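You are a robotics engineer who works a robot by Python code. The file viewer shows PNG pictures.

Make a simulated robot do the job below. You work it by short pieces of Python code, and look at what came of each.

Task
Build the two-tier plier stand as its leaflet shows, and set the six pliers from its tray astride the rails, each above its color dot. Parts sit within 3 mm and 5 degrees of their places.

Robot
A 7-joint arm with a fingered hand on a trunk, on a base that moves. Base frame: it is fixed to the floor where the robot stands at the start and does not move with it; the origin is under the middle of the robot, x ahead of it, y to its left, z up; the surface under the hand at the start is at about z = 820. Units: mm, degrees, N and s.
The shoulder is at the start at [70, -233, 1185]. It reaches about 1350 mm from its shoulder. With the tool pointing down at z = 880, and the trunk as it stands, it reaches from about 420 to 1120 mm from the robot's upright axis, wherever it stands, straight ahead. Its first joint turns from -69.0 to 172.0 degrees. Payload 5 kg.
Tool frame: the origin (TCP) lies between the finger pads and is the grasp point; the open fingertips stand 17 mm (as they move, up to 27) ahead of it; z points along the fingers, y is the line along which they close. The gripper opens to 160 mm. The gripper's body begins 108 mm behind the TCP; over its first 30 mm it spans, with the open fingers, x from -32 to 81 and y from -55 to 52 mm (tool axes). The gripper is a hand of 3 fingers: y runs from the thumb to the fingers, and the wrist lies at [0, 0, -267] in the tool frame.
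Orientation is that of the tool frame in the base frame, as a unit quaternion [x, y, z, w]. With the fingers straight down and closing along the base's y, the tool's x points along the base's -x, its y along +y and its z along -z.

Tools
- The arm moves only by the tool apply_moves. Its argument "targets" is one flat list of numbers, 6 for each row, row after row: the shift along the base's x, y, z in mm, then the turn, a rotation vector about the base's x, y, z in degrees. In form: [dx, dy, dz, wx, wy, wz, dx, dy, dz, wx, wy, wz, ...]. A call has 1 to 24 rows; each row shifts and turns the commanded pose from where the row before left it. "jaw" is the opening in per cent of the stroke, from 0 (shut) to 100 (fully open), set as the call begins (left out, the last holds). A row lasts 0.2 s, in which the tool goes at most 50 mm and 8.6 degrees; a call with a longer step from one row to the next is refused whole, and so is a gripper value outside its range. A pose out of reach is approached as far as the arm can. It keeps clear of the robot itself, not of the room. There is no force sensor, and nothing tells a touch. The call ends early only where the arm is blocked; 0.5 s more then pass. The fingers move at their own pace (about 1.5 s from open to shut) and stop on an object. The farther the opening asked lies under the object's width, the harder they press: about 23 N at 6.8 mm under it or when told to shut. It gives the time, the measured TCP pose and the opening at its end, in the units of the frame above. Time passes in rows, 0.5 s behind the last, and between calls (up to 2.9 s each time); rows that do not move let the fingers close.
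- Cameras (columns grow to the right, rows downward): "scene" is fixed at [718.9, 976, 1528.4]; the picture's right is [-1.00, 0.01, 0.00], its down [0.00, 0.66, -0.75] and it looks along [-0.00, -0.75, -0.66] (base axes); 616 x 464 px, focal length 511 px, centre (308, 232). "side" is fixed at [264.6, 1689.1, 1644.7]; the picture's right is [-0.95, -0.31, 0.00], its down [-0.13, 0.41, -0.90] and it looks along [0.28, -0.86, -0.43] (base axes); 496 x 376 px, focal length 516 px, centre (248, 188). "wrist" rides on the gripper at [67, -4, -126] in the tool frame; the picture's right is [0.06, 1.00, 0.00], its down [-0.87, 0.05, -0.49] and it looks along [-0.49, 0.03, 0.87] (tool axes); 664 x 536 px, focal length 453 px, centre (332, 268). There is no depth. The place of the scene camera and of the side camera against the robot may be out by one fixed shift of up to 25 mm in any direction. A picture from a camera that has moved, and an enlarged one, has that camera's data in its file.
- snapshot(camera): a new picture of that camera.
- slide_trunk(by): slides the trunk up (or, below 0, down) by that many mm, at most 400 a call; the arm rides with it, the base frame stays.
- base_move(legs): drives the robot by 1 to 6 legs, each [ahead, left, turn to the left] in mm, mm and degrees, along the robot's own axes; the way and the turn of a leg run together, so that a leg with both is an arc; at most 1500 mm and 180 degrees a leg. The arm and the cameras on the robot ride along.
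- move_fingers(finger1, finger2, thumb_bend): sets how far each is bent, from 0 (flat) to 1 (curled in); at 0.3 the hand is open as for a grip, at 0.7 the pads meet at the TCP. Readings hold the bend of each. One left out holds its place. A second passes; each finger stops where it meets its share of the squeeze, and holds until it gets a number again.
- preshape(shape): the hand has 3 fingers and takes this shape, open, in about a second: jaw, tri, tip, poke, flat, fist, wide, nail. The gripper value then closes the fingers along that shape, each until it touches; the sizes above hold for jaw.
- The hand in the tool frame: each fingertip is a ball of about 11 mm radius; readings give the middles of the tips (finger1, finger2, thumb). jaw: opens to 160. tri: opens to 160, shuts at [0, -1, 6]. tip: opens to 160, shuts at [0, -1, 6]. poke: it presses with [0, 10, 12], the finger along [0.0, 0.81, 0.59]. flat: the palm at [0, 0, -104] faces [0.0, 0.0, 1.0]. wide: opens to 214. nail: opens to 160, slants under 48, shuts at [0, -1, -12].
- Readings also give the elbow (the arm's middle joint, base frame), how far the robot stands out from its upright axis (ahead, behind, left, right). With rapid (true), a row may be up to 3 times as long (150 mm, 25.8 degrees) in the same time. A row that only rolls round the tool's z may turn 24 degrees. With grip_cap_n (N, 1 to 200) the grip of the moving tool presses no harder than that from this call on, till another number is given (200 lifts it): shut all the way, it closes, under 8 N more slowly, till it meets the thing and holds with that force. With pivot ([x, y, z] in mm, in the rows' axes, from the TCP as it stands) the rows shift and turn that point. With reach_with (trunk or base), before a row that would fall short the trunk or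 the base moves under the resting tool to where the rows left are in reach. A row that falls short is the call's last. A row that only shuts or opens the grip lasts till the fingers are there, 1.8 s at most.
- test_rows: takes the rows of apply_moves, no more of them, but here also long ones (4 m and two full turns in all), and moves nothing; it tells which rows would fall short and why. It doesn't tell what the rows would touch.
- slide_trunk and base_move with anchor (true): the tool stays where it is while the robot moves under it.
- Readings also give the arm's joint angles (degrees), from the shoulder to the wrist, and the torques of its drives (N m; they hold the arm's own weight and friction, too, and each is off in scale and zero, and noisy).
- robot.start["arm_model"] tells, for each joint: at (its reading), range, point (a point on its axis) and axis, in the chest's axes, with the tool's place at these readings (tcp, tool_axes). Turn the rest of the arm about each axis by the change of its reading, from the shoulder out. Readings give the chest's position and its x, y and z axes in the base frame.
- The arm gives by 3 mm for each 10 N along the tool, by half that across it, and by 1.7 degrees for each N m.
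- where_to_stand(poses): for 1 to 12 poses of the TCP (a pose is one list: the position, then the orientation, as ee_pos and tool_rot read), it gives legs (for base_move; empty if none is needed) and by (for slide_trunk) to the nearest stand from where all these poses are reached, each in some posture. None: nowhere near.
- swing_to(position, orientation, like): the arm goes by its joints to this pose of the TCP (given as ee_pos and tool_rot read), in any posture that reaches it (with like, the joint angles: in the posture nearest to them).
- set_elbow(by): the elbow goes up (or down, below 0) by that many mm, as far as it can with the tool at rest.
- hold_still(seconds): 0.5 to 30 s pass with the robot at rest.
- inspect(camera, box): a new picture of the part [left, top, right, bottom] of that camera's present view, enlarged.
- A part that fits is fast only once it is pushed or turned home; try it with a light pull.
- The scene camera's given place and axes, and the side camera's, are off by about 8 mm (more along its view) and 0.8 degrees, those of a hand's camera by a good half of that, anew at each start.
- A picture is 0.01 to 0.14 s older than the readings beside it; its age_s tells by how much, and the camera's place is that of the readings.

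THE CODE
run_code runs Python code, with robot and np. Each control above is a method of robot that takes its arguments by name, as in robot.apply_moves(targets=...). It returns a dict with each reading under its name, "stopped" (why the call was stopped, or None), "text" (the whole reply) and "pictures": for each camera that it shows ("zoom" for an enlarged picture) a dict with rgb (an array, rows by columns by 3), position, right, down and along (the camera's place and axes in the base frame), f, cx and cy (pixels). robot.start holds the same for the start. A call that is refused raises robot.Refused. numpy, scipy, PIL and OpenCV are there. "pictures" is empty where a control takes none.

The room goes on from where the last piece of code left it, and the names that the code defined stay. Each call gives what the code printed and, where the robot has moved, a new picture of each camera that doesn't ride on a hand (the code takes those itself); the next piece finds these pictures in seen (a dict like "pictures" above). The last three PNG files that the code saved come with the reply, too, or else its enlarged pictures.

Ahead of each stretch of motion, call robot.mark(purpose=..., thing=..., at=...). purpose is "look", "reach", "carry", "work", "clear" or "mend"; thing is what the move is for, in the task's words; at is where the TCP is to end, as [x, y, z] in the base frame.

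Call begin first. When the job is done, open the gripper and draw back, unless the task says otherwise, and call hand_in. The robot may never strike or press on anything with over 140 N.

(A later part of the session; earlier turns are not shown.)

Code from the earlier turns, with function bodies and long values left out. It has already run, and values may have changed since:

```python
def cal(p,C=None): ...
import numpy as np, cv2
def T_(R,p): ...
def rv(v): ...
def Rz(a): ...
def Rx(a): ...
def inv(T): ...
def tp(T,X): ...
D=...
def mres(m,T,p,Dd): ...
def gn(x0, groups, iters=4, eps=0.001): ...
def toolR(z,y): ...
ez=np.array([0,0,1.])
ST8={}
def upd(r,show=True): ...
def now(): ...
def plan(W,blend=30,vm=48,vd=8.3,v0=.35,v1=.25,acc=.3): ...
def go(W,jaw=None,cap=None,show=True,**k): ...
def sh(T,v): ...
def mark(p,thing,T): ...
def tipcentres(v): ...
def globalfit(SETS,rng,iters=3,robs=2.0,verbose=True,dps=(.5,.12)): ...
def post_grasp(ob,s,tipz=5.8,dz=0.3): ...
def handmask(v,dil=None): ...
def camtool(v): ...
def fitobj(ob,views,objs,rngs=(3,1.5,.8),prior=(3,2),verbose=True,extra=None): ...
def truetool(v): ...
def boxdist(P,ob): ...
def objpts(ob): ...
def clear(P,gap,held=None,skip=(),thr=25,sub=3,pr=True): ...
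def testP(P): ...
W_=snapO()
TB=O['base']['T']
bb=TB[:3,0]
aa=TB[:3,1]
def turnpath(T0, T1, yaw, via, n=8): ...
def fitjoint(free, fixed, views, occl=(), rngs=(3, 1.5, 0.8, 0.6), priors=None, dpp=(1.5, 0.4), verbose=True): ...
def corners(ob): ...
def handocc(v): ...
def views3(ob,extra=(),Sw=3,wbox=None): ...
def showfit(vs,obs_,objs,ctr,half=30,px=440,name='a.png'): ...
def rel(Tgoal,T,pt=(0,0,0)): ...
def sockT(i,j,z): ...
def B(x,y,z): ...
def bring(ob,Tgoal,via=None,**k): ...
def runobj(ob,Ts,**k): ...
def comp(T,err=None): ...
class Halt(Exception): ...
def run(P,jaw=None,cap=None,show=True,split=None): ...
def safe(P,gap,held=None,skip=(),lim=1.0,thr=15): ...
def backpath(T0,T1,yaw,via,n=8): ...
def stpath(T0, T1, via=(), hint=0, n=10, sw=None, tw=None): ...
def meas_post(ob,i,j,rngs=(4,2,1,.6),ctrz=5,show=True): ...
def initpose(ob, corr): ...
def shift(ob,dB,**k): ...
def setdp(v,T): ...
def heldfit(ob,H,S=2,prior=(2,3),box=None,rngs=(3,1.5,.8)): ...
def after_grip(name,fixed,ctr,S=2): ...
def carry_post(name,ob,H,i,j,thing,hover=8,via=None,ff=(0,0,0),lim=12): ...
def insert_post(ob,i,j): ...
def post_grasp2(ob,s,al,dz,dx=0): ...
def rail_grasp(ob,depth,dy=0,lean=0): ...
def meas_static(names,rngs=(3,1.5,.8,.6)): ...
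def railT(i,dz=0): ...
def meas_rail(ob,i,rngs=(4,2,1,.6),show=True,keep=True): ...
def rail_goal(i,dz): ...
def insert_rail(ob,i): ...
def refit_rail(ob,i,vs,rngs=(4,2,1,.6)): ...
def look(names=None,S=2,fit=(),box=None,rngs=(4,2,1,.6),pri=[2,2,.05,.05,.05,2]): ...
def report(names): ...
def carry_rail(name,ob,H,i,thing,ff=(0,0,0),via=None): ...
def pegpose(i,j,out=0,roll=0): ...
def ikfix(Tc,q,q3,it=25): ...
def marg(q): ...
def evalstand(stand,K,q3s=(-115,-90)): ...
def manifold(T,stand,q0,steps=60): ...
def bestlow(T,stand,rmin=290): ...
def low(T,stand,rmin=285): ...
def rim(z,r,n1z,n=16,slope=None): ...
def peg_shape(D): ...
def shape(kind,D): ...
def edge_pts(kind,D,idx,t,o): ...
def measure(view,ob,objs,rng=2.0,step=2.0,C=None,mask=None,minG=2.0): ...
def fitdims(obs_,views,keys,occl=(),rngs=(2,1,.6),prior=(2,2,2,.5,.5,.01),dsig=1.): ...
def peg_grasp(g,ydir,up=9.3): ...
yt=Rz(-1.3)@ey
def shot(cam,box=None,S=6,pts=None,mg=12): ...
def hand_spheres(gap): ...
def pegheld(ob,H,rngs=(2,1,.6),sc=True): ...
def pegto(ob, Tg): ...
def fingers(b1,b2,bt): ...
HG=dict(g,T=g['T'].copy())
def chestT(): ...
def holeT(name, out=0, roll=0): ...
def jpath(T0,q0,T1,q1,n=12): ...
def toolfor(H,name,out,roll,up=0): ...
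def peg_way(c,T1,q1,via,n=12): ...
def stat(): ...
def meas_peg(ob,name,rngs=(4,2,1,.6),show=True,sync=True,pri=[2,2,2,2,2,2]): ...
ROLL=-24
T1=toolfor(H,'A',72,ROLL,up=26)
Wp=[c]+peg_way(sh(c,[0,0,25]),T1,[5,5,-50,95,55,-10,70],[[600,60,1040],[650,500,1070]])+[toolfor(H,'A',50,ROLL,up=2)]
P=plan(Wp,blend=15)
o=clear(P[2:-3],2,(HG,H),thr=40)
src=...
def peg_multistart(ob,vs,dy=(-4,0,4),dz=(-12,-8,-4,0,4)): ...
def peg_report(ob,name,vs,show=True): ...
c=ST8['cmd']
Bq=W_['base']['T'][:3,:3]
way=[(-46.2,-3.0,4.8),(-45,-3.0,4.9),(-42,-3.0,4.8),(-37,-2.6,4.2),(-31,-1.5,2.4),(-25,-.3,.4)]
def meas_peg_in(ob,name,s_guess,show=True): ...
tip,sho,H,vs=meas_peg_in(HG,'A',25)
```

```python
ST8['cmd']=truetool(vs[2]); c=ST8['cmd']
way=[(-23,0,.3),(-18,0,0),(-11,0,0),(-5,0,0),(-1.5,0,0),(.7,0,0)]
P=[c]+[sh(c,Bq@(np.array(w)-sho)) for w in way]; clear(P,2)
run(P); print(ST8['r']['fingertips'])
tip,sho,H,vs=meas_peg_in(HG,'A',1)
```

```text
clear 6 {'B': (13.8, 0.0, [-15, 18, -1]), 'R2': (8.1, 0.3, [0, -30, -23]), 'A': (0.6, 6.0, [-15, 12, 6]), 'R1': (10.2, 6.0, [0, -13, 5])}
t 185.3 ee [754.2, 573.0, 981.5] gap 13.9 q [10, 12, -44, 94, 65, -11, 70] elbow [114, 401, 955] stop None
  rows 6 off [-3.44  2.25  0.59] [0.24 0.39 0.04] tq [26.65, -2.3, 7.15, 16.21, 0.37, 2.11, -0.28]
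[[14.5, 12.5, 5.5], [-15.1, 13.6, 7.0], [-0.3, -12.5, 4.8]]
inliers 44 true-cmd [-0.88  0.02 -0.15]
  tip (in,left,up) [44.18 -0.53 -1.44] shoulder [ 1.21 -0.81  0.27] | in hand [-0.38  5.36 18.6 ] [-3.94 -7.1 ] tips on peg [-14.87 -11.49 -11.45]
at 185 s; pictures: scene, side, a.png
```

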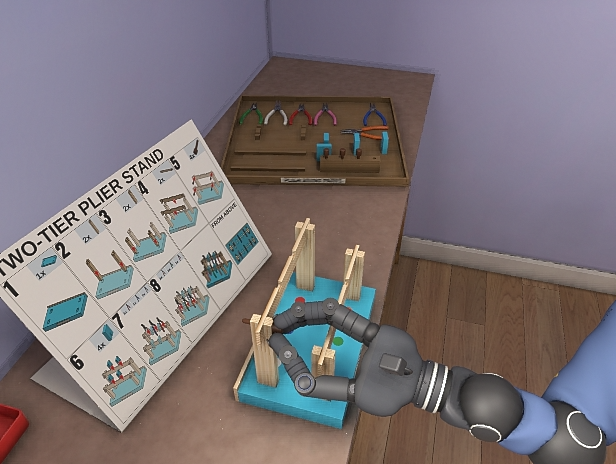

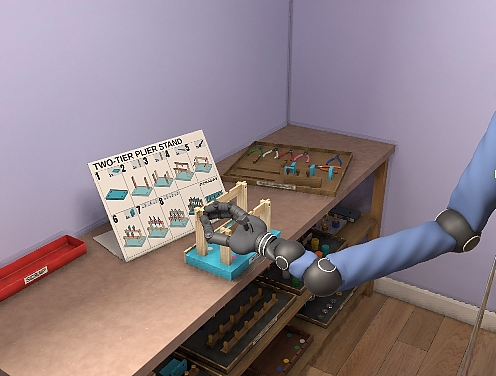

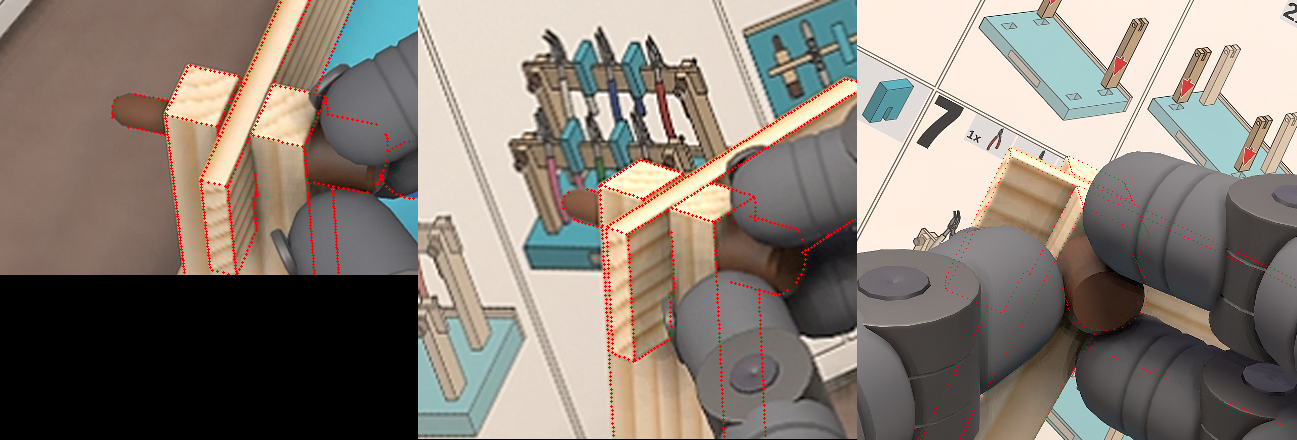

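```python
ST8['cmd']=truetool(vs[2]); go([sh(ST8['cmd'],bb*1.3)],vm=2,show=False)
W_['pA']=dict(kind='peg',T=holeT('A',0),ctr=[0,0,0],nomask=True)
def peg_grasp(g,ydir,up=7.3):
    R=toolR(-ez,ydir); return T_(R,g['T'][:3,3]+ez*up-R@np.array([0,6.2,5.9]))
def back_for_peg(nxt,thing,via,dup=26,dback=30):
    GP=peg_grasp(W_[nxt],yt); c=ST8['cmd']; c1=sh(c,-bb*16); up=sh(c,-bb*dback+ez*dup)
    Wp=[c,c1]+peg_way(up,sh(GP,[0,0,60]),[80,76,-105,80,-66,2,9],via)+[sh(GP,[0,0,22])]
    P=plan(Wp,blend=[6,15]+[0]*11+[15],v0=.25); safe(P,19,lim=-.5); o=clear(P[4:-2],19,thr=40); assert min([v[0] for v in o.values()]+[99])>12
    mark('clear',thing,up); k=max(4,len(P)-25)
    run([c,c]+P[1:k+1],jaw=12,show=False)
    mark('reach','peg',GP); run(P[k:])
    v=look(S=3,box=[100,0,560,450],fit=[nxt],pri=[1,1,.05,.05,.05,.01]); return v
v=back_for_peg('g2','peg in the back left post',[[640,500,1080],[610,60,1050]])
def check_pegs(names):
    for k in names:
        ob=W_['p'+k]; G=holeT(k); pts=tp(G,[[0,0,-20],[0,0,46]]); vs=[shot('scene',pts=pts),shot('side',pts=pts)]
        fitjoint([ob],[],vs,occl=[o for o in stat() if o is not ob],rngs=(2.5,1.2,.7),priors=[(1.5,1)],verbose=False)
        print(k,'shoulder',Bq.T@(ob['T'][:3,3]-G[:3,3]),'tip',Bq.T@(tp(ob['T'],[0,0,43])-G[:3,3]))
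    return vs
vs=check_pegs(['A']); showfit(vs,stat(),stat(),tp(holeT('A'),[0,0,10]),half=40,px=400)
```

```text
joints [  8.  12. -44.  98.  67. -11.  66.] [  82.   72. -105.   75.  -68.    3.    7.]
clear 28 {'A': (4.5, 0.0, [15, 20, 6]), 'R1': (9.4, 0.0, [0, -22, 5]), 'pA': (3.1, 0.0, [15, 20, 6]), 'g2': (9.9, 28.0, [15, 20, 6]), 'g1': (14.8, 28.0, [-15, 20, 6])}
every row is in reach
clear 22 {'B': (19.6, 0.3, [0, -49, -41]), 'R2': (24.1, 0.0, [0, -45, -35]), 'pA': (30.1, 0.0, [0, -22, 5]), 'Dp': (23.0, 7.3, [0, -57, -53])}
t 194.6 ee [607.2, -42.5, 905.6] gap 19.1 q [48, 70, -58, 72, -78, -11, 1] elbow [186, -25, 1362] stop None
  rows 24 off [-1.21  1.41  0.28] [-0.23 -0.23  0.04] tq [33.71, 30.96, 16.31, 1.7, 0.25, 0.79, -0.41]
[[ 0.07 -0.04  0.01 -0.01  0.01 -0.    0.05  0.03  0.05  0.05  0.05  0.01]
 [ 0.61  0.33  1.21  0.09  0.09  0.05  0.11  0.11  0.07  0.03  0.03  0.02]]
[('wr', 'peg', 23, 0.05), ('wr', 'div', 16, 0.08), ('wr', 'div', 94, 0.06), ('wr', 'div', 106, 0.08), ('wr', 'div', 22, 0.02), ('wr', 'peg', 37, 0.03), ('wr', 'peg', 29, 0.04)]
true-cmd [-0.94  2.18  0.5 ] [-0.3  -0.06  0.13]
A shoulder [ 0.14  0.   -0.9 ] tip [43.14 -0.08 -0.56]
at 195 s; pictures: scene, side, a.png
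```

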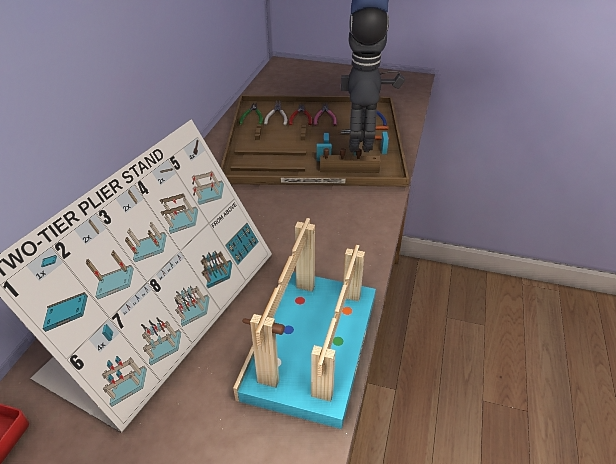

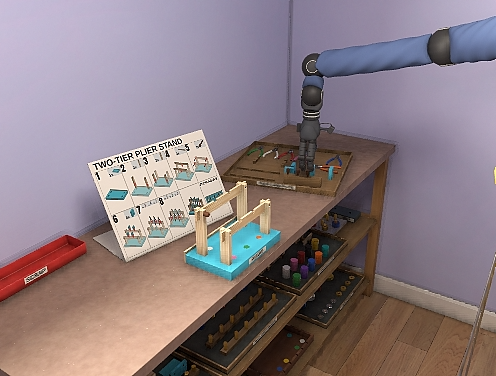

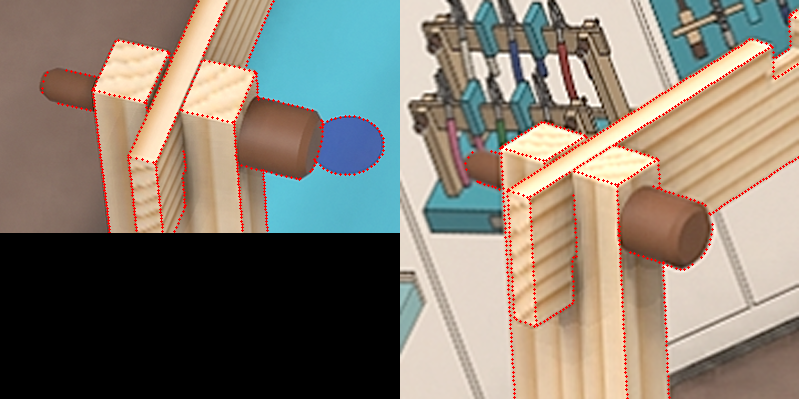

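```python
def pick_peg(name):
    g=W_[name]; GP=peg_grasp(g,yt)
    P=plan([ST8['cmd'],sh(GP,[0,0,12]),GP],blend=5,vm=10,v0=.5,v1=.3); safe(P,19,lim=-.5); run(P,show=False)
    v=look(S=3,box=[100,0,560,450],rngs=(3,1.5,.8,.6)); e=GP[:3,3]-ST8['cmd'][:3,3]
    if abs(e[0])>1 or abs(e[1])>1.2 or abs(e[2])>1: go([GP],vm=4,show=False)
    fingers(.705,.705,.714)
    ob=dict(g,T=g['T'].copy()); ob.pop('keep'); H=inv(ST8['cmd'])@ob['T']; del W_[name]
    return ob,H
HG,H=pick_peg('g2')
mark('carry','peg',toolfor(H,'C',0,204))
go([sh(ST8['cmd'],[0,0,44])],vm=20,v0=.4,v1=.6,show=False); print(ST8['r']['fingertips'])
H,vs=pegheld(HG,H,rngs=(3,2,1,.6)); print('tips on peg',tp(inv(H),ST8['r']['fingertips']))
showfit(vs,[HG],[HG],tp(HG['T'],[0,0,18]),half=36,px=330)
```

```text
clear 5 {'g2': (3.1, 5.0, [15, 20, 6]), 'g1': (9.5, 3.0, [-15, 20, 6]), 'holder': (6.9, 5.0, [-15, 20, 6])}
every row is in reach
[[1.07 1.25 1.23 0.11 0.04 0.04 0.08 0.07 0.06 0.02 0.03 0.01]]
[('wr', 'div', 41, 0.06), ('wr', 'div', 109, 0.07), ('wr', 'div', 89, 0.06), ('wr', 'div', 16, 0.04), ('wr', 'peg', 37, 0.05), ('wr', 'peg', 33, 0.03), ('wr', 'peg', 33, 0.09)]
true-cmd [0.12 0.41 0.72] [-0.08  0.19 -0.14]
  tips [[14.9, 5.5, 3.8], [-14.5, 8.5, 4.3], [-0.4, -8.1, 4.5]] [0.71, 0.71, 0.7] None
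[[14.8, 7.3, 5.5], [-15.0, 8.8, 5.2], [0.3, -7.0, 3.9]]
[[ 0.05  2.18 -0.88 -2.42  0.7  -0.    0.05  0.21  0.13  0.31  0.14  3.  ]
 [ 0.69 -0.63  0.24 -0.05 -0.07 -0.03  0.52  0.41  0.69  0.14  0.13  0.15]]
[('sc', 'peg', 66, 0.04), ('si', 'peg', 71, 0.18), ('wr', 'peg', 6, 0.27)]
in hand: shoulder [-0.14  9.34 13.33] axis [ 0.6  -2.25]
tips on peg [[-15.07   1.97  -7.59]
 [ 14.75   1.23  -8.26]
 [ -0.94  16.68  -8.78]]
at 199 s; pictures: scene, side, a.png
```

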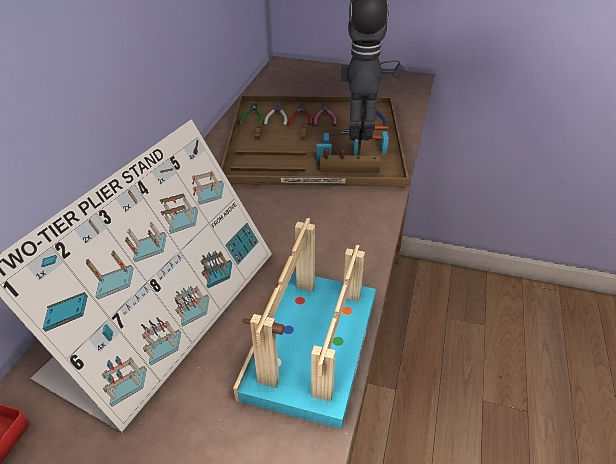

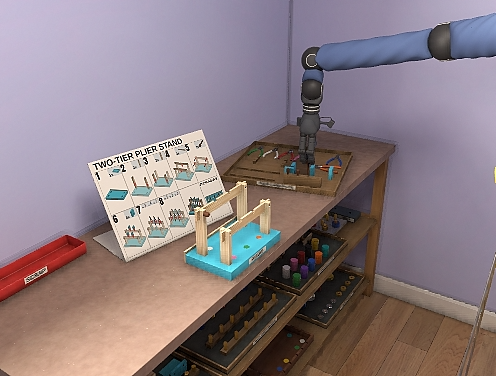

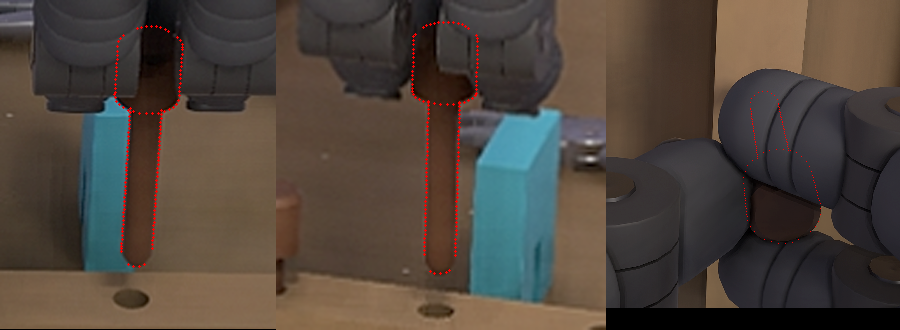

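```python
ST8['cmd']=truetool(vs[2]); home=T_(Rx(180),[608.55,-37.72,870.1])
mark('mend','peg',home[:3,3]+[0,0,14])
T1=pegto(HG,sh(home,[0,-.3,37]))
bring(HG,T1,vm=5,vd=1.5,show=False)
H=inv(ST8['cmd'])@HG['T']; H,vs=pegheld(HG,H); ST8['cmd']=truetool(vs[2]); e=tp(HG['T'],[0,0,43])-home[:3,3]; print(e)
assert np.abs(e[:2]).max()<1.8
dz=HG['T'][2,3]-home[2,3]
runobj(HG,[sh(HG['T'],[-e[0],-e[1],-z]) for z in(1.5,5,11,20,29,dz-2,dz-.5)],show=False)
c=ST8['cmd']; run([c,sh(c,[0,1,0]),sh(c,[0,2.5,0]),sh(c,[0,4,0])],jaw=12,show=False)
W_['g2']=dict(kind='peg',T=home.copy(),keep=lambda X:X[:,2]<8,ctr=[0,0,0],nomask=True)
v=look(S=3,box=[100,0,560,450],fit=['g2'],pri=[1,1,.05,.05,.05,.01]); print('peg in tool',tp(inv(ST8['cmd']),W_['g2']['T'][:3,3]))
def peg_grasp(g,ydir,up=6.3):
    R=toolR(-ez,ydir); return T_(R,g['T'][:3,3]+ez*up-R@np.array([0,4.8,5.9]))
def close_peg(name):
    g=W_[name]; fingers(.698,.698,.698)
    r=upd(robot.move_fingers(thumb_bend=.708),False); print('  tips',r['fingertips'])
    ob=dict(g,T=g['T'].copy()); ob.pop('keep'); H=inv(ST8['cmd'])@ob['T']; del W_[name]; return ob,H
go([peg_grasp(W_['g2'],yt)],vm=4,show=False)
HG,H=close_peg('g2')
HG['keep']=lambda X:X[:,2]<8
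H,vs=pegheld(HG,H,rngs=(2,1,.6)); print('tips on peg',tp(inv(H),ST8['r']['fingertips'])); HG.pop('keep')
showfit(vs,[HG],[HG],tp(HG['T'],[0,0,0]),half=25,px=330)
```

```text
[[-0.33 -0.57  0.5   0.15  0.09  0.    0.05  0.21  0.13  0.32  0.13  3.  ]
 [ 1.03  0.33  1.09  0.05 -0.13  0.    0.5   0.42  0.66  0.14  0.13  0.15]]
[('sc', 'peg', 69, 0.04), ('si', 'peg', 70, 0.15), ('wr', 'peg', 8, 0.09)]
in hand: shoulder [ 0.37  9.65 13.33] axis [ 0.65 -2.08]
[-0.4  -0.75 -5.5 ]
[[ 0.47 -0.01  0.02  0.01  0.01 -0.    0.06  0.03  0.05  0.05  0.05  0.01]
 [ 0.26  0.92  0.98  0.1   0.05  0.02  0.11  0.09  0.08  0.03  0.04  0.02]]
[('wr', 'peg', 33, 0.09), ('wr', 'div', 38, 0.07), ('wr', 'div', 104, 0.06), ('wr', 'div', 88, 0.06), ('wr', 'div', 12, 0.08), ('wr', 'peg', 37, 0.05), ('wr', 'peg', 34, 0.03)]
true-cmd [-0.1   2.01  0.77] [ 0.09  0.2  -0.02]
peg in tool [-0.32  3.7  14.36]
  tips [[14.6, 13.2, 7.0], [-14.4, 13.6, 6.3], [0.1, -14.2, 5.1]] [0.69, 0.69, 0.69] None
  tips [[14.5, 11.3, 6.1], [-14.6, 11.8, 5.8], [-0.6, -11.1, 4.3]]
[[ 0.12 -0.25 -0.3  -2.62 -1.27 -0.2   0.1   0.36  0.23  0.56  0.92  2.96]
 [ 0.18  0.81  0.31  0.08 -0.03  0.04  0.4   0.48  0.43  0.14  0.13  0.15]]
[('sc', 'peg', 8, 0.09), ('si', 'peg', 12, 0.16), ('wr', 'peg', 18, 0.04)]
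in hand: shoulder [ 0.04  5.62 10.91] axis [-1.34 -2.69]
tips on peg [[-14.23  -5.71  -5.41]
 [ 14.87  -5.65  -5.06]
 [  0.46  17.03  -5.81]]
at 206 s; pictures: scene, side, a.png
```

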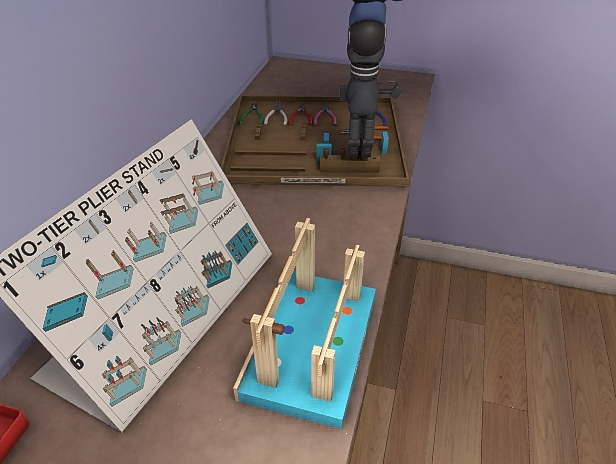

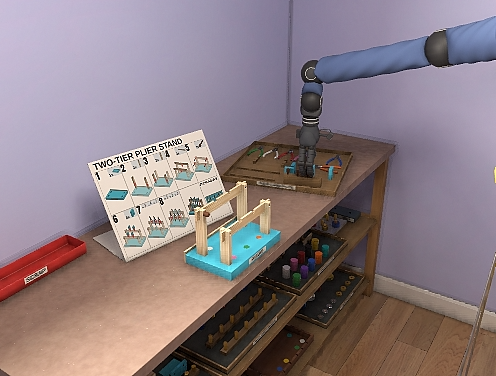

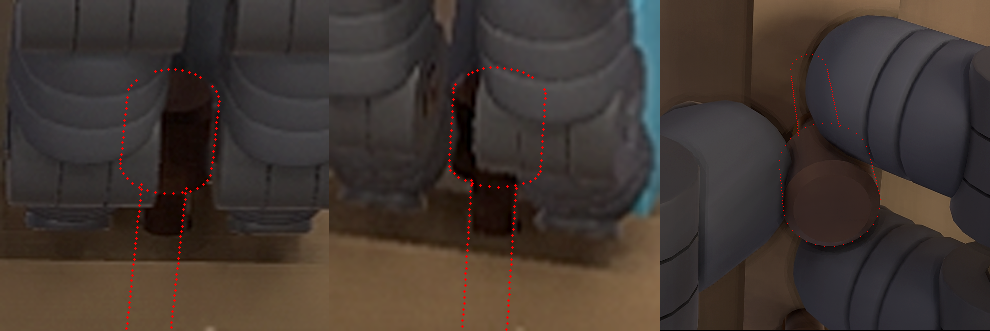

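```python
def carry_peg(ob,H,name,roll,q1,via,out=51,dup=26,dout=72,ff=(0,0,0),thing='peg'):
    mark('carry',thing,toolfor(H,name,0,roll))
    go([sh(ST8['cmd'],[0,-.5,42])],vm=20,v0=.4,v1=.8,show=False); print(ST8['r']['fingertips'])
    H,vs=pegheld(ob,H,rngs=(3,2,1,.6)); tt=tp(inv(H),ST8['r']['fingertips']); print('tips on peg',tt.ravel())
    assert -tt[:2,1].mean()>3.5 and tt[:,2].min()>-11
    c=ST8['cmd']; T1=sh(toolfor(H,name,dout,roll,up=dup),ff)
    Wp=[c]+peg_way(sh(c,[0,0,20]),T1,q1,via)+[sh(toolfor(H,name,out,roll,up=2),ff)]
    P=plan(Wp,blend=15,v0=.6); safe(P,2,(ob,H),lim=3); o=clear(P[2:-3],2,(ob,H),thr=40); assert min([v[0] for v in o.values()]+[99])>14
    run(P,split=[len(P)-25] if len(P)>25 else None); ob['T']=ST8['cmd']@H; return H
def meas_peg(ob,name,sync=True):
    pts=np.r_[tp(ob['T'],[[0,0,-15],[0,0,46]]),tp(holeT(name),[[0,0,0],[0,0,45]])]; c=ST8['cmd']
    vs=[shot('scene',pts=pts,mg=16),shot('side',pts=pts,mg=16),shot('wrist',[130,0,530,400],S=4)]
    fitjoint([],stat(),[vs[2]],occl=[ob],rngs=(4,2,1),dpp=(2.5,.3),verbose=False)
    ob['T']=truetool(vs[2])@inv(c)@ob['T']; peg_multistart(ob,vs,dy=(-3,0,3),dz=(-8,-4,0,3))
    fitjoint([ob],stat(),vs,rngs=(1.5,1,.6),priors=[(2,4)],dpp=(2.5,.3),verbose=False); print('true-cmd',truetool(vs[2])[:3,3]-c[:3,3])
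    if sync: ST8['cmd']=truetool(vs[2])
    return peg_report(ob,name,vs)+(vs,)
H=carry_peg(HG,H,'C',204,[5,25,-50,105,55,-15,-70],[[610,60,1040],[590,300,1050]],ff=(-1,2.5,0))
tip,sho,H,vs=meas_peg(HG,'C')
```

```text
[[15.0, 12.3, 7.4], [-14.9, 13.5, 5.6], [-0.2, -11.8, 4.2]]
[[ 0.05 -0.94 -1.93 -1.86  1.35 -0.46  0.05  0.18  0.15  0.14  0.22  2.98]
 [ 0.19  0.61 -0.46  0.19 -0.1   0.03  0.39  0.41  0.38  0.13  0.11  0.15]]
[('sc', 'peg', 65, 0.05), ('si', 'peg', 65, 0.17), ('wr', 'peg', 41, 0.02)]
in hand: shoulder [ 0.27  5.09 11.33] axis [-0.04 -4.85]
tips on peg [-14.63  -7.06  -4.54  15.29  -7.68  -6.41   0.23  17.44  -5.68]
joints [ 54.  71. -62.  73. -80.  -9.   2.] [ -5.  38. -40. 115.  58. -17. -49.]
clear 18 {'held-holder': (13.2, 0.0), 'R2': (7.4, 18.0, [0, -24, -13]), 'Dp': (9.9, 18.0, [15, 12, 6]), 'held-C': (12.6, 18.0)}
every row is in reach
clear 13 {'Dp': (38.9, 13.0, [15, 12, 6])}
t 211.6 ee [652.9, 382.9, 982.3] gap 14.1 q [12, 46, -64, 109, 73, -22, -41] elbow [99, 103, 1100] stop None
  rows 18 off [-1.8  -0.72 -1.42] [-0.2  -0.19  0.  ] tq [21.46, 20.93, 11.16, 11.56, 2.05, 1.82, -0.26]
inliers 160
true-cmd [ 1.75 -2.8  -0.33]
  tip (in,left,up) [-6.26  3.43 -6.39] shoulder [-48.6    0.31   0.4 ] | in hand [ 1.6   4.74 12.92] [10.18 -4.77] tips on peg [ -5.52 -10.83  -6.02]
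at 212 s; pictures: scene, side, a.png
```

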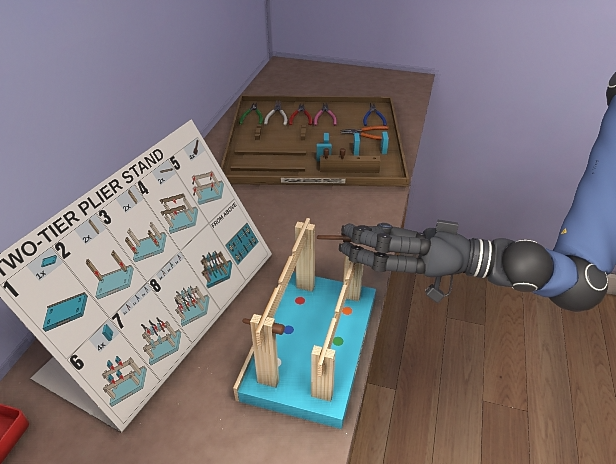

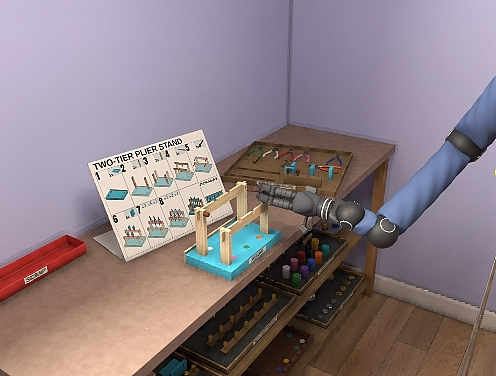

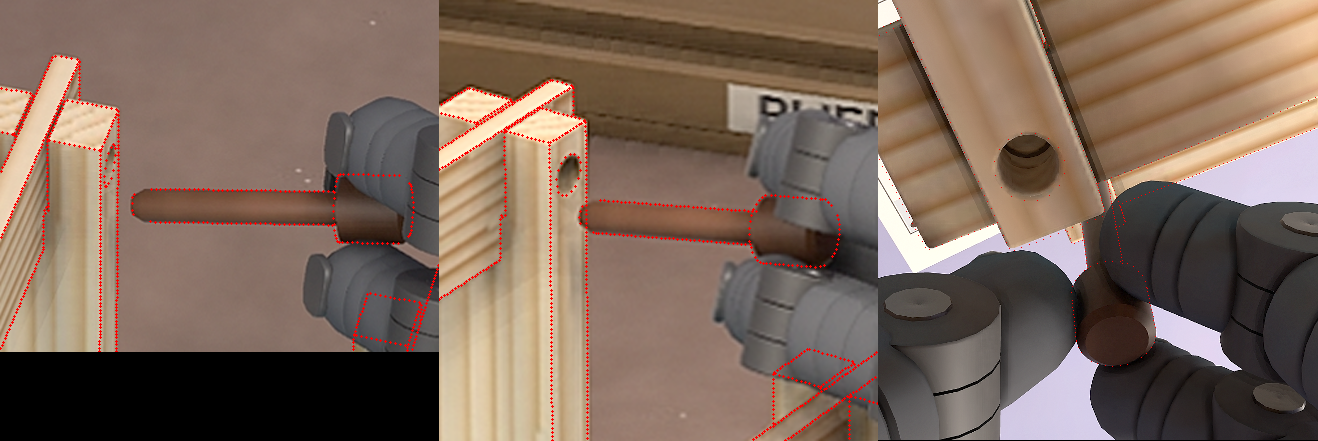

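```python
def enter_peg(ob,name,tip,sho,extra=1.0):
    c=ST8['cmd']; off=sho[1:]-tip[1:]+[0,extra]; L=tip[0]-sho[0]
    way=[np.r_[min(tip[0]+1,-3)-L,off],np.r_[-2.5-L,off],np.r_[1-L,off],np.r_[5.5-L,off*.82],np.r_[11-L,off*.45],np.r_[16-L,off*.15],np.r_[21-L,0,0]]
    P=[c]+[sh(c,Bq@(w-sho)) for w in way]; safe(P,2,lim=2); run(P,show=False)
    return meas_peg_in(ob,name,22)
def home_peg(ob,name,sho,vs,over=1.0):
    ST8['cmd']=truetool(vs[2]); c=ST8['cmd']
    way=[(sho[0]+3,0,0),(-12,0,0),(-6,0,0),(-2,0,0),(over,0,0)]
    P=[c]+[sh(c,Bq@(np.array(w)-sho)) for w in way]; clear(P,2); run(P); print(ST8['r']['fingertips'])
    return meas_peg_in(ob,name,1)
tip,sho,H,vs=enter_peg(HG,'C',tip,sho)
```

```text
clear 7 {'Dp': (8.8, 0.0, [15, 12, 6]), 'R2': (7.7, 0.0, [0, -24, -13])}
every row is in reach
inliers 71 true-cmd [-0.24  0.64 -0.2 ]
  tip (in,left,up) [20.35 -1.33 -1.4 ] shoulder [-22.58  -0.2    0.74] | in hand [ 0.23  4.6  12.04] [ 1.22 -7.06] tips on peg [-7.13 -7.8  -4.3 ]
at 213 s; pictures: scene, side, a.png
```

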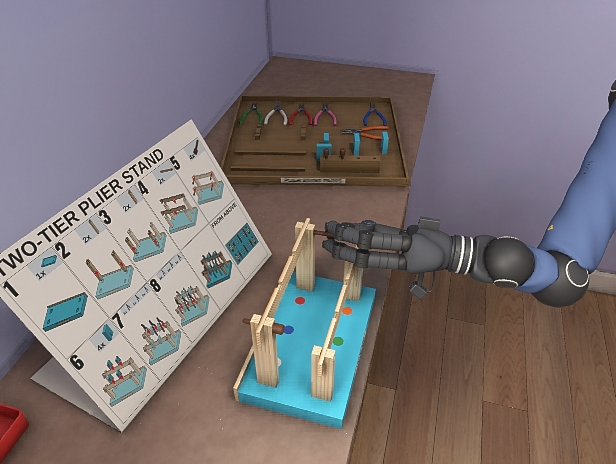

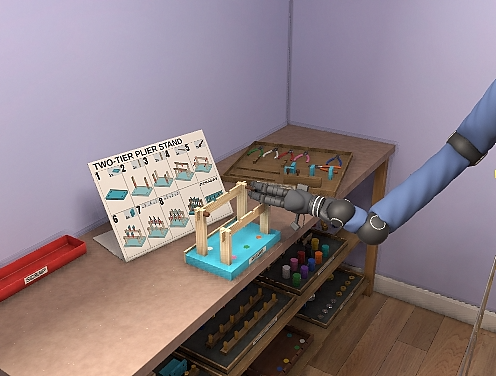

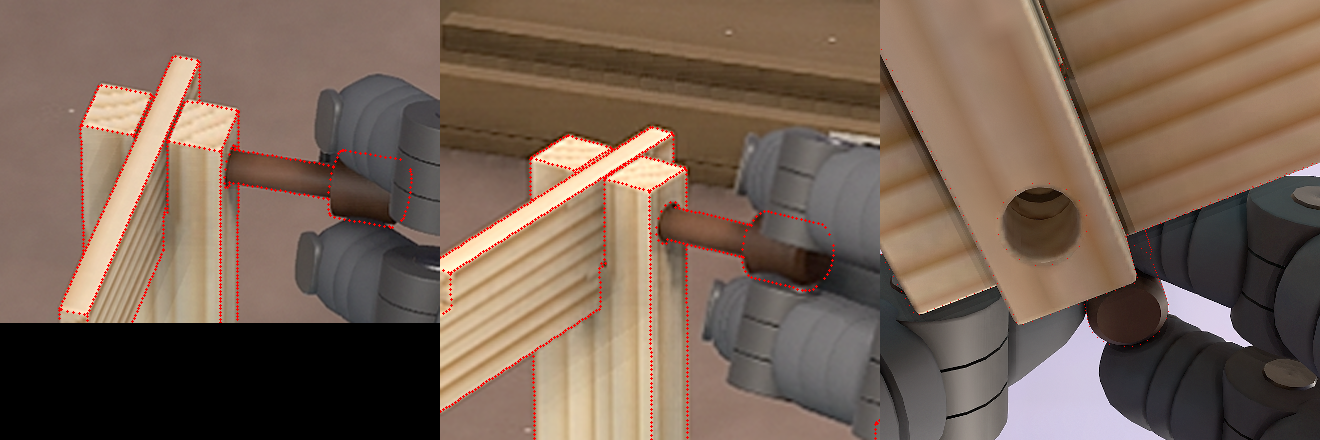

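```python
def finish_peg(ob,name,sho,vs,fx,over=.8):
    ST8['cmd']=truetool(vs[2]); c=ST8['cmd']
    way=[(sho[0]+3,0,0),(-13,0,0),(-8,0,0),(-5.5,0,0)]
    P=[c]+[sh(c,Bq@(np.array(w)-sho)) for w in way]; safe(P,2,lim=-.5); run(P,show=False)
    c=ST8['cmd']; G=holeT(name); R=c[:3,:3]; ft=np.array([fx,20.3,6])
    def at(d): return T_(R,G[:3,3]-bb*(D['ghl']+12.0+d)-ez*.8-R@ft)
    b1=sh(c,-bb*(np.dot(c[:3,3]-at(8.5)[:3,3],bb)))
    P=[c,c]+plan([c,b1,at(8.5)],blend=6,vm=10,v0=.6,v1=.8)[1:]+[at(5),at(2.5),at(.5),at(-over)]
    safe(P,19,lim=1); mark('work','peg',P[-1]); run(P,jaw=12)
    W_['p'+name]=dict(kind='peg',T=holeT(name,0),ctr=[0,0,0],nomask=True)
    vs=check_pegs([name]); showfit(vs,stat(),stat(),tp(holeT(name),[0,0,5]),half=40,px=400)
finish_peg(HG,'C',sho,vs,15)
```

```text
clear 4 {'R2': (10.8, 0.0, [0, -34, -29]), 'C': (2.5, 4.0, [15, 12, 6]), 'R1': (12.3, 4.0, [0, -13, 5])}
every row is in reach
clear 10 {'C': (5.4, 1.0, [-15, 20, 6]), 'R1': (12.0, 0.0, [0, -22, 5])}
every row is in reach
t 217.0 ee [680.1, 354.8, 989.0] gap 18.2 q [10, 47, -59, 108, 68, -22, -38] elbow [90, 95, 1106] stop None
  rows 10 off [-1.52  1.27  0.45] [-0.12 -1.05  0.02] tq [21.05, 23.18, 10.76, 11.84, 1.88, 2.04, -0.32]
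C shoulder [ 1.92 -0.98 -0.76] tip [44.92 -0.67 -0.33]
at 217 s; pictures: scene, side, a.png
```

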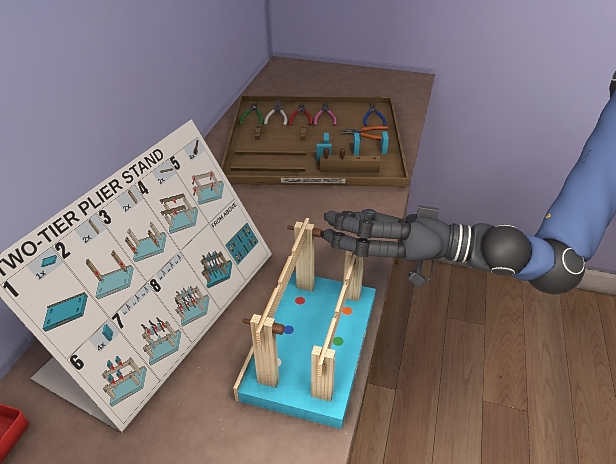

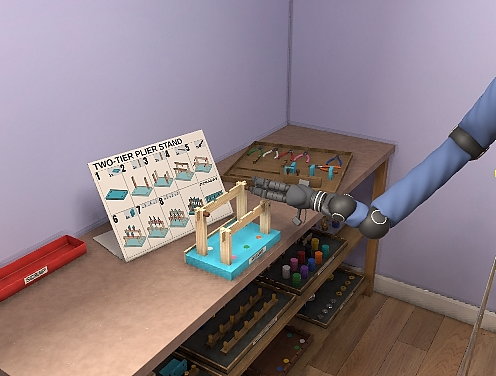

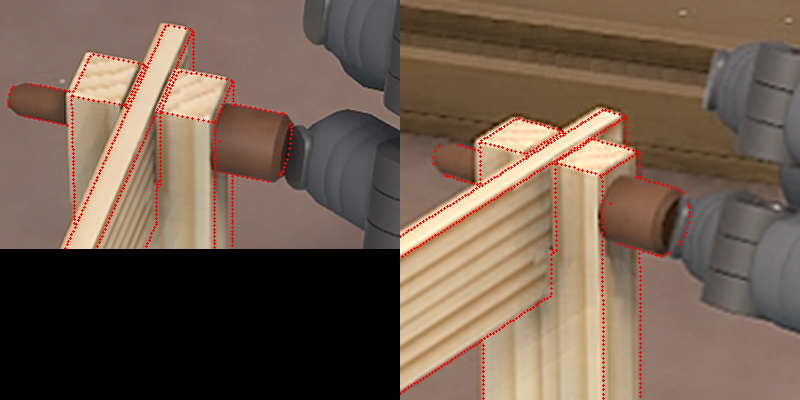

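```python
def peg_grasp(g,ydir,up=7.2):
    R=toolR(-ez,ydir); return T_(R,g['T'][:3,3]+ez*up-R@np.array([0,4.8,5.9]))
def back_for_peg(nxt,thing,via,dup=26,dback=30):
    GP=peg_grasp(W_[nxt],yt); c=ST8['cmd']; c1=sh(c,-bb*14); up=sh(c,-bb*dback+ez*dup)
    Wp=[c,c1]+peg_way(up,sh(GP,[0,0,60]),[70,72,-90,76,-68,0,7],via)+[sh(GP,[0,0,22])]
    P=plan(Wp,blend=[6,15]+[0]*11+[15],v0=.25); safe(P,19,lim=-1); o=clear(P[4:-2],19,thr=40); assert min([v[0] for v in o.values()]+[99])>12
    mark('clear',thing,up); k=max(3,len(P)-25)
    run(([c] if ST8['r']['fingertips'][0][1]<18 else [])+P[:k+1],jaw=12,show=False)
    mark('reach','peg',GP); run(P[k:])
    return look(S=3,box=[100,0,560,450],fit=[nxt],pri=[1,1,.05,.05,.05,.01])
v=back_for_peg('g1','peg in the back right post',[[600,280,1050],[630,60,1030]])
def meas_static(names,rngs=(3,1.5,.8,.6)):
    obs_=[W_[k] for k in names]; pts=np.concatenate([corners(o) for o in obs_]+[corners(W_['base'])])
    vs=[shot('scene',pts=pts),shot('side',pts=pts)]
    fitjoint([W_['base']],[],vs,occl=[o for k,o in W_.items() if k!='base'],rngs=(2,1,.6),priors=[[2,2,.02,.01,.01,1]])
    pri=[[2,2,.5,1,1,.15] if o['kind'] in('tall','short') else [2,2,2,2,2,2] for o in obs_]
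    fitjoint(obs_,[W_['base']],vs,occl=[o for k,o in W_.items() if k!='base' and k not in names],rngs=rngs,verbose=False,priors=pri); return vs
vs2=meas_static(['A','C','B','Dp','R1','R2']); report(['A','C','B','Dp','R1','R2'])
vs=check_pegs(['A','C']); showfit(vs,stat(),stat(),tp(holeT('C'),[0,0,10]),half=40,px=300)
```

```text
joints [  8.  49. -58. 113.  69. -25. -41.] [ 75.  68. -92.  68. -73.   1.   3.]
clear 20 {'C': (14.2, 0.0, [15, 20, 6]), 'pC': (2.4, 0.0, [15, 20, 6]), 'g1': (10.5, 20.0, [-15, 20, 6])}
every row is in reach
clear 14 {}
t 222.0 ee [646.2, -43.2, 906.5] gap 18.4 q [51, 66, -58, 66, -79, -11, -3] elbow [215, -8, 1353] stop None
  rows 17 off [-0.17  0.2   1.28] [ 0.68 -0.92  0.15] tq [35.55, 27.6, 15.41, 3.47, 0.3, 0.35, -0.33]
[[ 0.03  0.04  0.01 -0.01  0.    0.    0.05  0.03  0.05  0.05  0.05  0.01]
 [-1.59 -0.37  0.61  0.02  0.02 -0.11  0.14  0.14  0.09  0.04  0.04  0.02]]
[('wr', 'peg', 26, 0.04), ('wr', 'div', 33, 0.02), ('wr', 'div', 10, 0.07), ('wr', 'div', 91, 0.1), ('wr', 'peg', 33, 0.04)]
true-cmd [-0.93  0.95  0.18] [ 0.57 -0.86  0.02]
[[-0.   -0.01 -0.   -0.    0.   -0.    0.03  0.04  0.02  0.01  0.01  0.02]]
[('sc', 'base', 341, 0.06), ('si', 'base', 330, 0.07)]
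A from its place (back,left,up): [-0.09  0.23  0.09] turn [-0.03 -0.05  0.08]
C from its place (back,left,up): [-0.15  0.24  0.11] turn [-0.34 -0.15  0.17]
B from its place (back,left,up): [-0.15  0.02  0.13] turn [ 0.03  0.04 -0.02]
Dp from its place (back,left,up): [-0.22  0.19  0.17] turn [-0.06  0.06  0.02]
R1 from its place (back,left,up): [-0.23  0.23  0.42] turn [-0.03 -0.13  0.11]
R2 from its place (back,left,up): [-0.58  0.15  0.41] turn [-0.06 -0.17 -0.  ]
A shoulder [ 0.19 -0.13 -0.92] tip [43.19 -0.22 -0.57]
C shoulder [ 0.35 -0.48 -0.8 ] tip [43.34  0.13 -0.17]
at 222 s; pictures: scene, side, a.png
```

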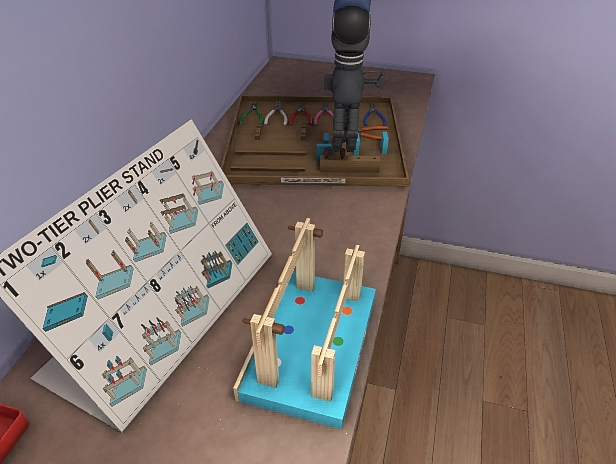

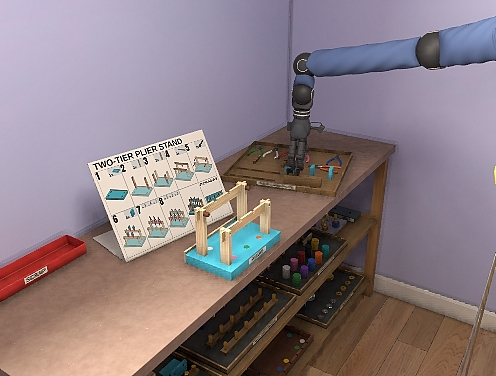

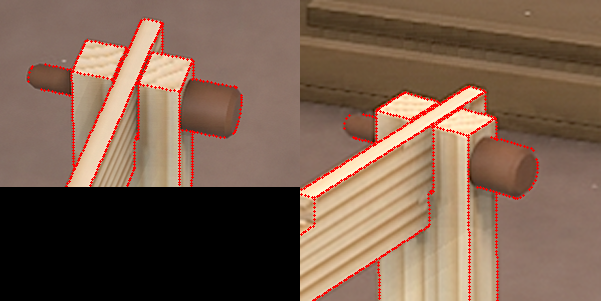

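```python
def pick_peg(name):
    g=W_[name]; GP=peg_grasp(g,yt)
    P=plan([ST8['cmd'],sh(GP,[0,0,12]),GP],blend=5,vm=10,v0=.5,v1=.3); safe(P,19,lim=-.5); run(P,show=False)
    v=look(S=3,box=[100,0,560,450],rngs=(3,1.5,.8,.6)); e=GP[:3,3]-ST8['cmd'][:3,3]
    if abs(e[0])>1 or abs(e[1])>1.0 or abs(e[2])>1: go([GP],vm=4,show=False)
    return close_peg(name)
HG,H=pick_peg('g1')
H=carry_peg(HG,H,'B',-24,[0,10,-45,105,62,-8,65],[[600,60,1040],[570,470,1030]],ff=(-1.5,2.8,2),out=52,dout=68,dup=14)
tip,sho,H,vs=meas_peg(HG,'B')
```

```text
clear 5 {'g1': (4.1, 5.0, [-15, 20, 6]), 'g0': (10.2, 3.0, [-15, 20, 6]), 'holder': (7.2, 5.0, [-15, 20, 6])}
every row is in reach
[[ 0.83  0.91 -0.15  0.15  0.08 -0.05  0.1   0.09  0.07  0.03  0.03  0.02]]
[('wr', 'div', 12, 0.05), ('wr', 'div', 38, 0.03), ('wr', 'div', 80, 0.11), ('wr', 'peg', 32, 0.04), ('wr', 'peg', 33, 0.06)]
true-cmd [-0.56 -0.07  0.08] [-0.12  0.06 -0.27]
  tips [[15.5, 13.5, 6.2], [-15.0, 12.7, 6.1], [0.1, -13.4, 4.6]] [0.69, 0.69, 0.69] None
  tips [[15.5, 13.5, 6.2], [-15.1, 12.2, 7.1], [-0.3, -12.4, 4.4]]
[[14.7, 11.8, 6.6], [-14.3, 10.4, 6.3], [0.8, -13.4, 4.5]]
[[-0.25  0.45 -0.23 -1.55 -1.88 -0.33  0.05  0.18  0.15  0.15  0.13  2.83]
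 [ 0.52 -0.13 -0.79  0.11 -0.05 -0.    0.38  0.41  0.39  0.13  0.12  0.15]]
[('sc', 'peg', 66, 0.05), ('si', 'peg', 67, 0.14), ('wr', 'peg', 29, 0.02)]
in hand: shoulder [-0.09  4.78 12.06] axis [-1.8 -1.4]
tips on peg [-14.45  -7.19  -6.09  14.5   -5.17  -5.45  -1.05  18.34  -7.14]
joints [ 59.  67. -66.  66. -81.  -9.  -0.] [ -4.  11. -45. 105.  64.  -4.  64.]
clear 25 {'held-holder': (13.4, 0.0), 'held-B': (14.2, 25.0)}
every row is in reach
clear 20 {'held-B': (33.5, 20.0)}
t 233.1 ee [628.4, 608.5, 947.5] gap 14.3 q [2, 15, -52, 102, 71, -8, 68] elbow [33, 367, 948] stop None
  rows 25 off [-0.48  0.17 -0.05] [-0.02  0.03  0.07] tq [17.18, -3.05, 5.47, 16.79, 0.22, 2.59, -0.03]
inliers 164
true-cmd [ 1.18 -1.12  0.09]
  tip (in,left,up) [-7.74  3.86  2.33] shoulder [-50.63   1.05   3.62] | in hand [-0.8   5.05 14.16] [-1.83 -5.31] tips on peg [-10.    -7.89  -9.21]
at 233 s; pictures: scene, side, a.png
```

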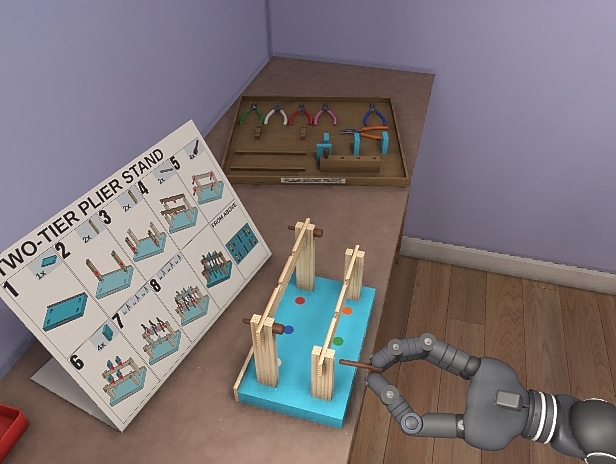

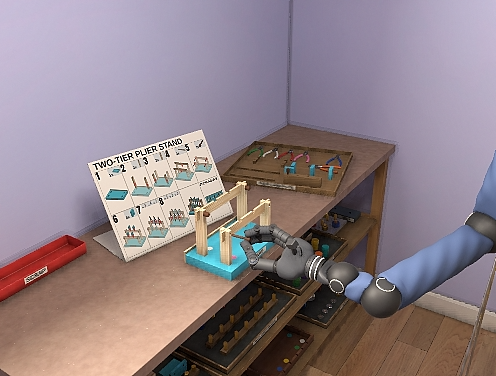

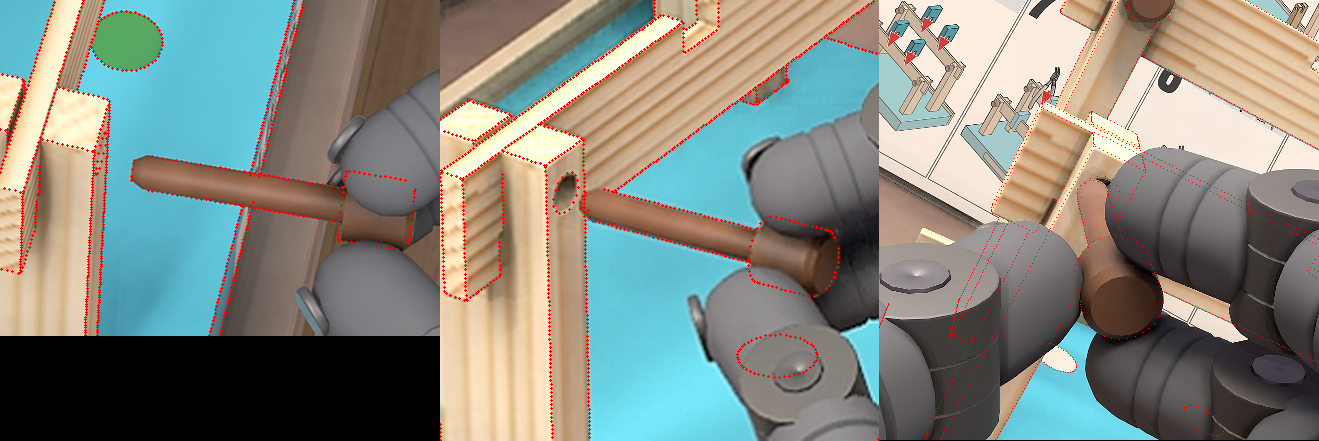

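```python
tip,sho,H,vs=enter_peg(HG,'B',tip,sho,extra=.4)
assert tip[0]>14
tt=tp(inv(H),ST8['r']['fingertips'])[:,2]
if max(tt[1],tt[2])<-7.3:
    tip,sho,H,vs=home_peg(HG,'B',sho,vs,over=1.0); W_['pB']=dict(kind='peg',T=holeT('B',0),ctr=[0,0,0],nomask=True)
else: finish_peg(HG,'B',sho,vs,-15,over=0)
```

```text
clear 7 {}
every row is in reach
inliers 89 true-cmd [-1.47 -0.13 -0.72]
  tip (in,left,up) [19.56  1.48 -0.54] shoulder [-23.41  -0.16   0.18] | in hand [ 0.15  5.11 14.05] [-1.98 -3.45] tips on peg [-9.64 -7.55 -9.62]
clear 5 {'B': (-2.3, 5.0, [-15, 12, 6]), 'R2': (7.2, 5.0, [-15, 12, 6])}
t 236.3 ee [677.7, 594.8, 943.2] gap 14.5 q [3, 13, -46, 99, 65, -9, 70] elbow [47, 380, 948] stop None
  rows 5 off [-1.76  3.15  0.08] [-0.05  0.32 -0.4 ] tq [19.24, -2.2, 6.61, 14.55, 0.31, 1.95, -0.34]
[[14.5, 13.1, 7.0], [-15.4, 12.7, 6.5], [0.0, -11.9, 5.4]]
inliers 34 true-cmd [-3.31  0.83 -1.71]
  tip (in,left,up) [44.92  0.37  0.18] shoulder [ 2.02 -0.95 -2.37] | in hand [-1.15  5.67 18.39] [ 1.29 -0.86] tips on peg [-11.15 -12.32 -12.7 ]
at 236 s; pictures: scene, side, a.png
```

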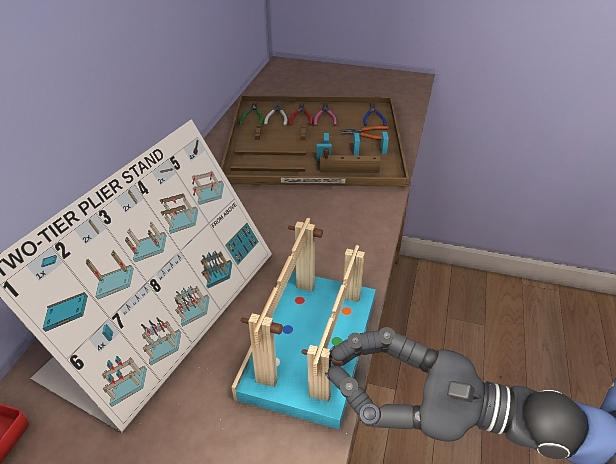

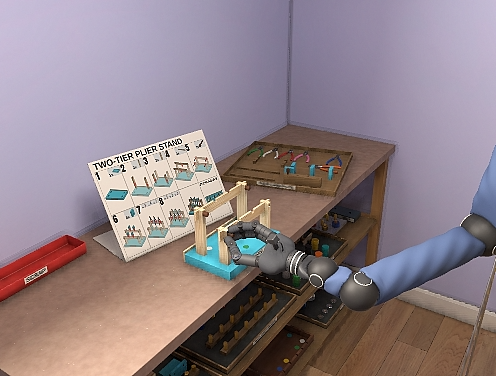

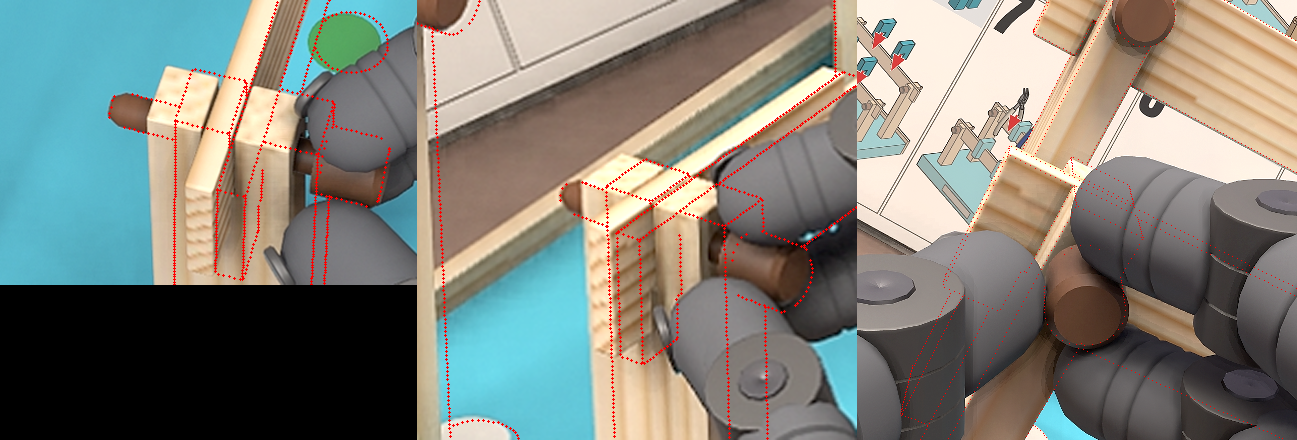

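```python
src=r'''
def refit_stand(skip=(),inits=((0,0,0),),rngs=(4,2,1,.6),vs=None):
    global TB,bb,aa,Bq
    ks=[k for k,o in W_.items() if o['T'][1,3]>200]; obs_=[W_[k] for k in ks]; T0=[o['T'].copy() for o in obs_]; Tb=W_['base']['T'].copy()
    pts=np.concatenate([corners(W_[k]) for k in('base','A','C')])
    if vs is None: vs=[shot('scene',pts=pts),shot('side',pts=pts)]
    M=lambda x: Tb@T_(Rz(x[2]),[x[0],x[1],0])@inv(Tb); best=None
    for x in inits:
        x=np.array(x,float)
        for rg in rngs:
            for o,T in zip(obs_,T0): o['T']=M(x)@T
            G=[]
            for v in vs:
                p=cal(v)
                for k,o,T in zip(ks,obs_,T0):
                    if k in skip or o['kind'] not in('base','tall','short','rail'): continue
                    m=measure(v,o,obs_,rng=rg)
                    if m is not None: G.append(((lambda x,m=m,p=p,T=T:mres(m,M(x)@T,p,D)/m['sig']),[0,1,2],max(2,3*rg)))
            x,Cv=gn(x,G,4)
        sc=sum((np.abs(f(x))<2).sum() for f,_,_ in G)
        if best is None or sc>best[0]: best=(sc,x)
    x=best[1]
    for o,T in zip(obs_,T0): o['T']=M(x)@T
    TB=W_['base']['T']; Bq=TB[:3,:3]; bb=TB[:3,0]; aa=TB[:3,1]; print('stand moved (back,left,turn)',x,'inliers',best[0]); return vs
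'''
exec(src); open('lib5.py','a').write(src)
vs2=refit_stand(skip=['pB'],inits=((3,0,-1),(0,0,0)))
HG['T']=holeT('B',3); W_['pB']=HG; HG['nomask']=True
vs=check_pegs(['B']); print(ST8['r']['joint torques'])
showfit(vs,stat(),stat(),tp(holeT('B'),[0,0,5]),half=40,px=500)
```

```text
stand moved (back,left,turn) [ 1.42  0.38 -0.73] inliers 1885
B shoulder [-1.4  -0.25 -0.11] tip [41.59  0.24  0.73]
[19.24, -2.2, 6.61, 14.55, 0.31, 1.95, -0.34]
at 236 s; pictures: a.png
```

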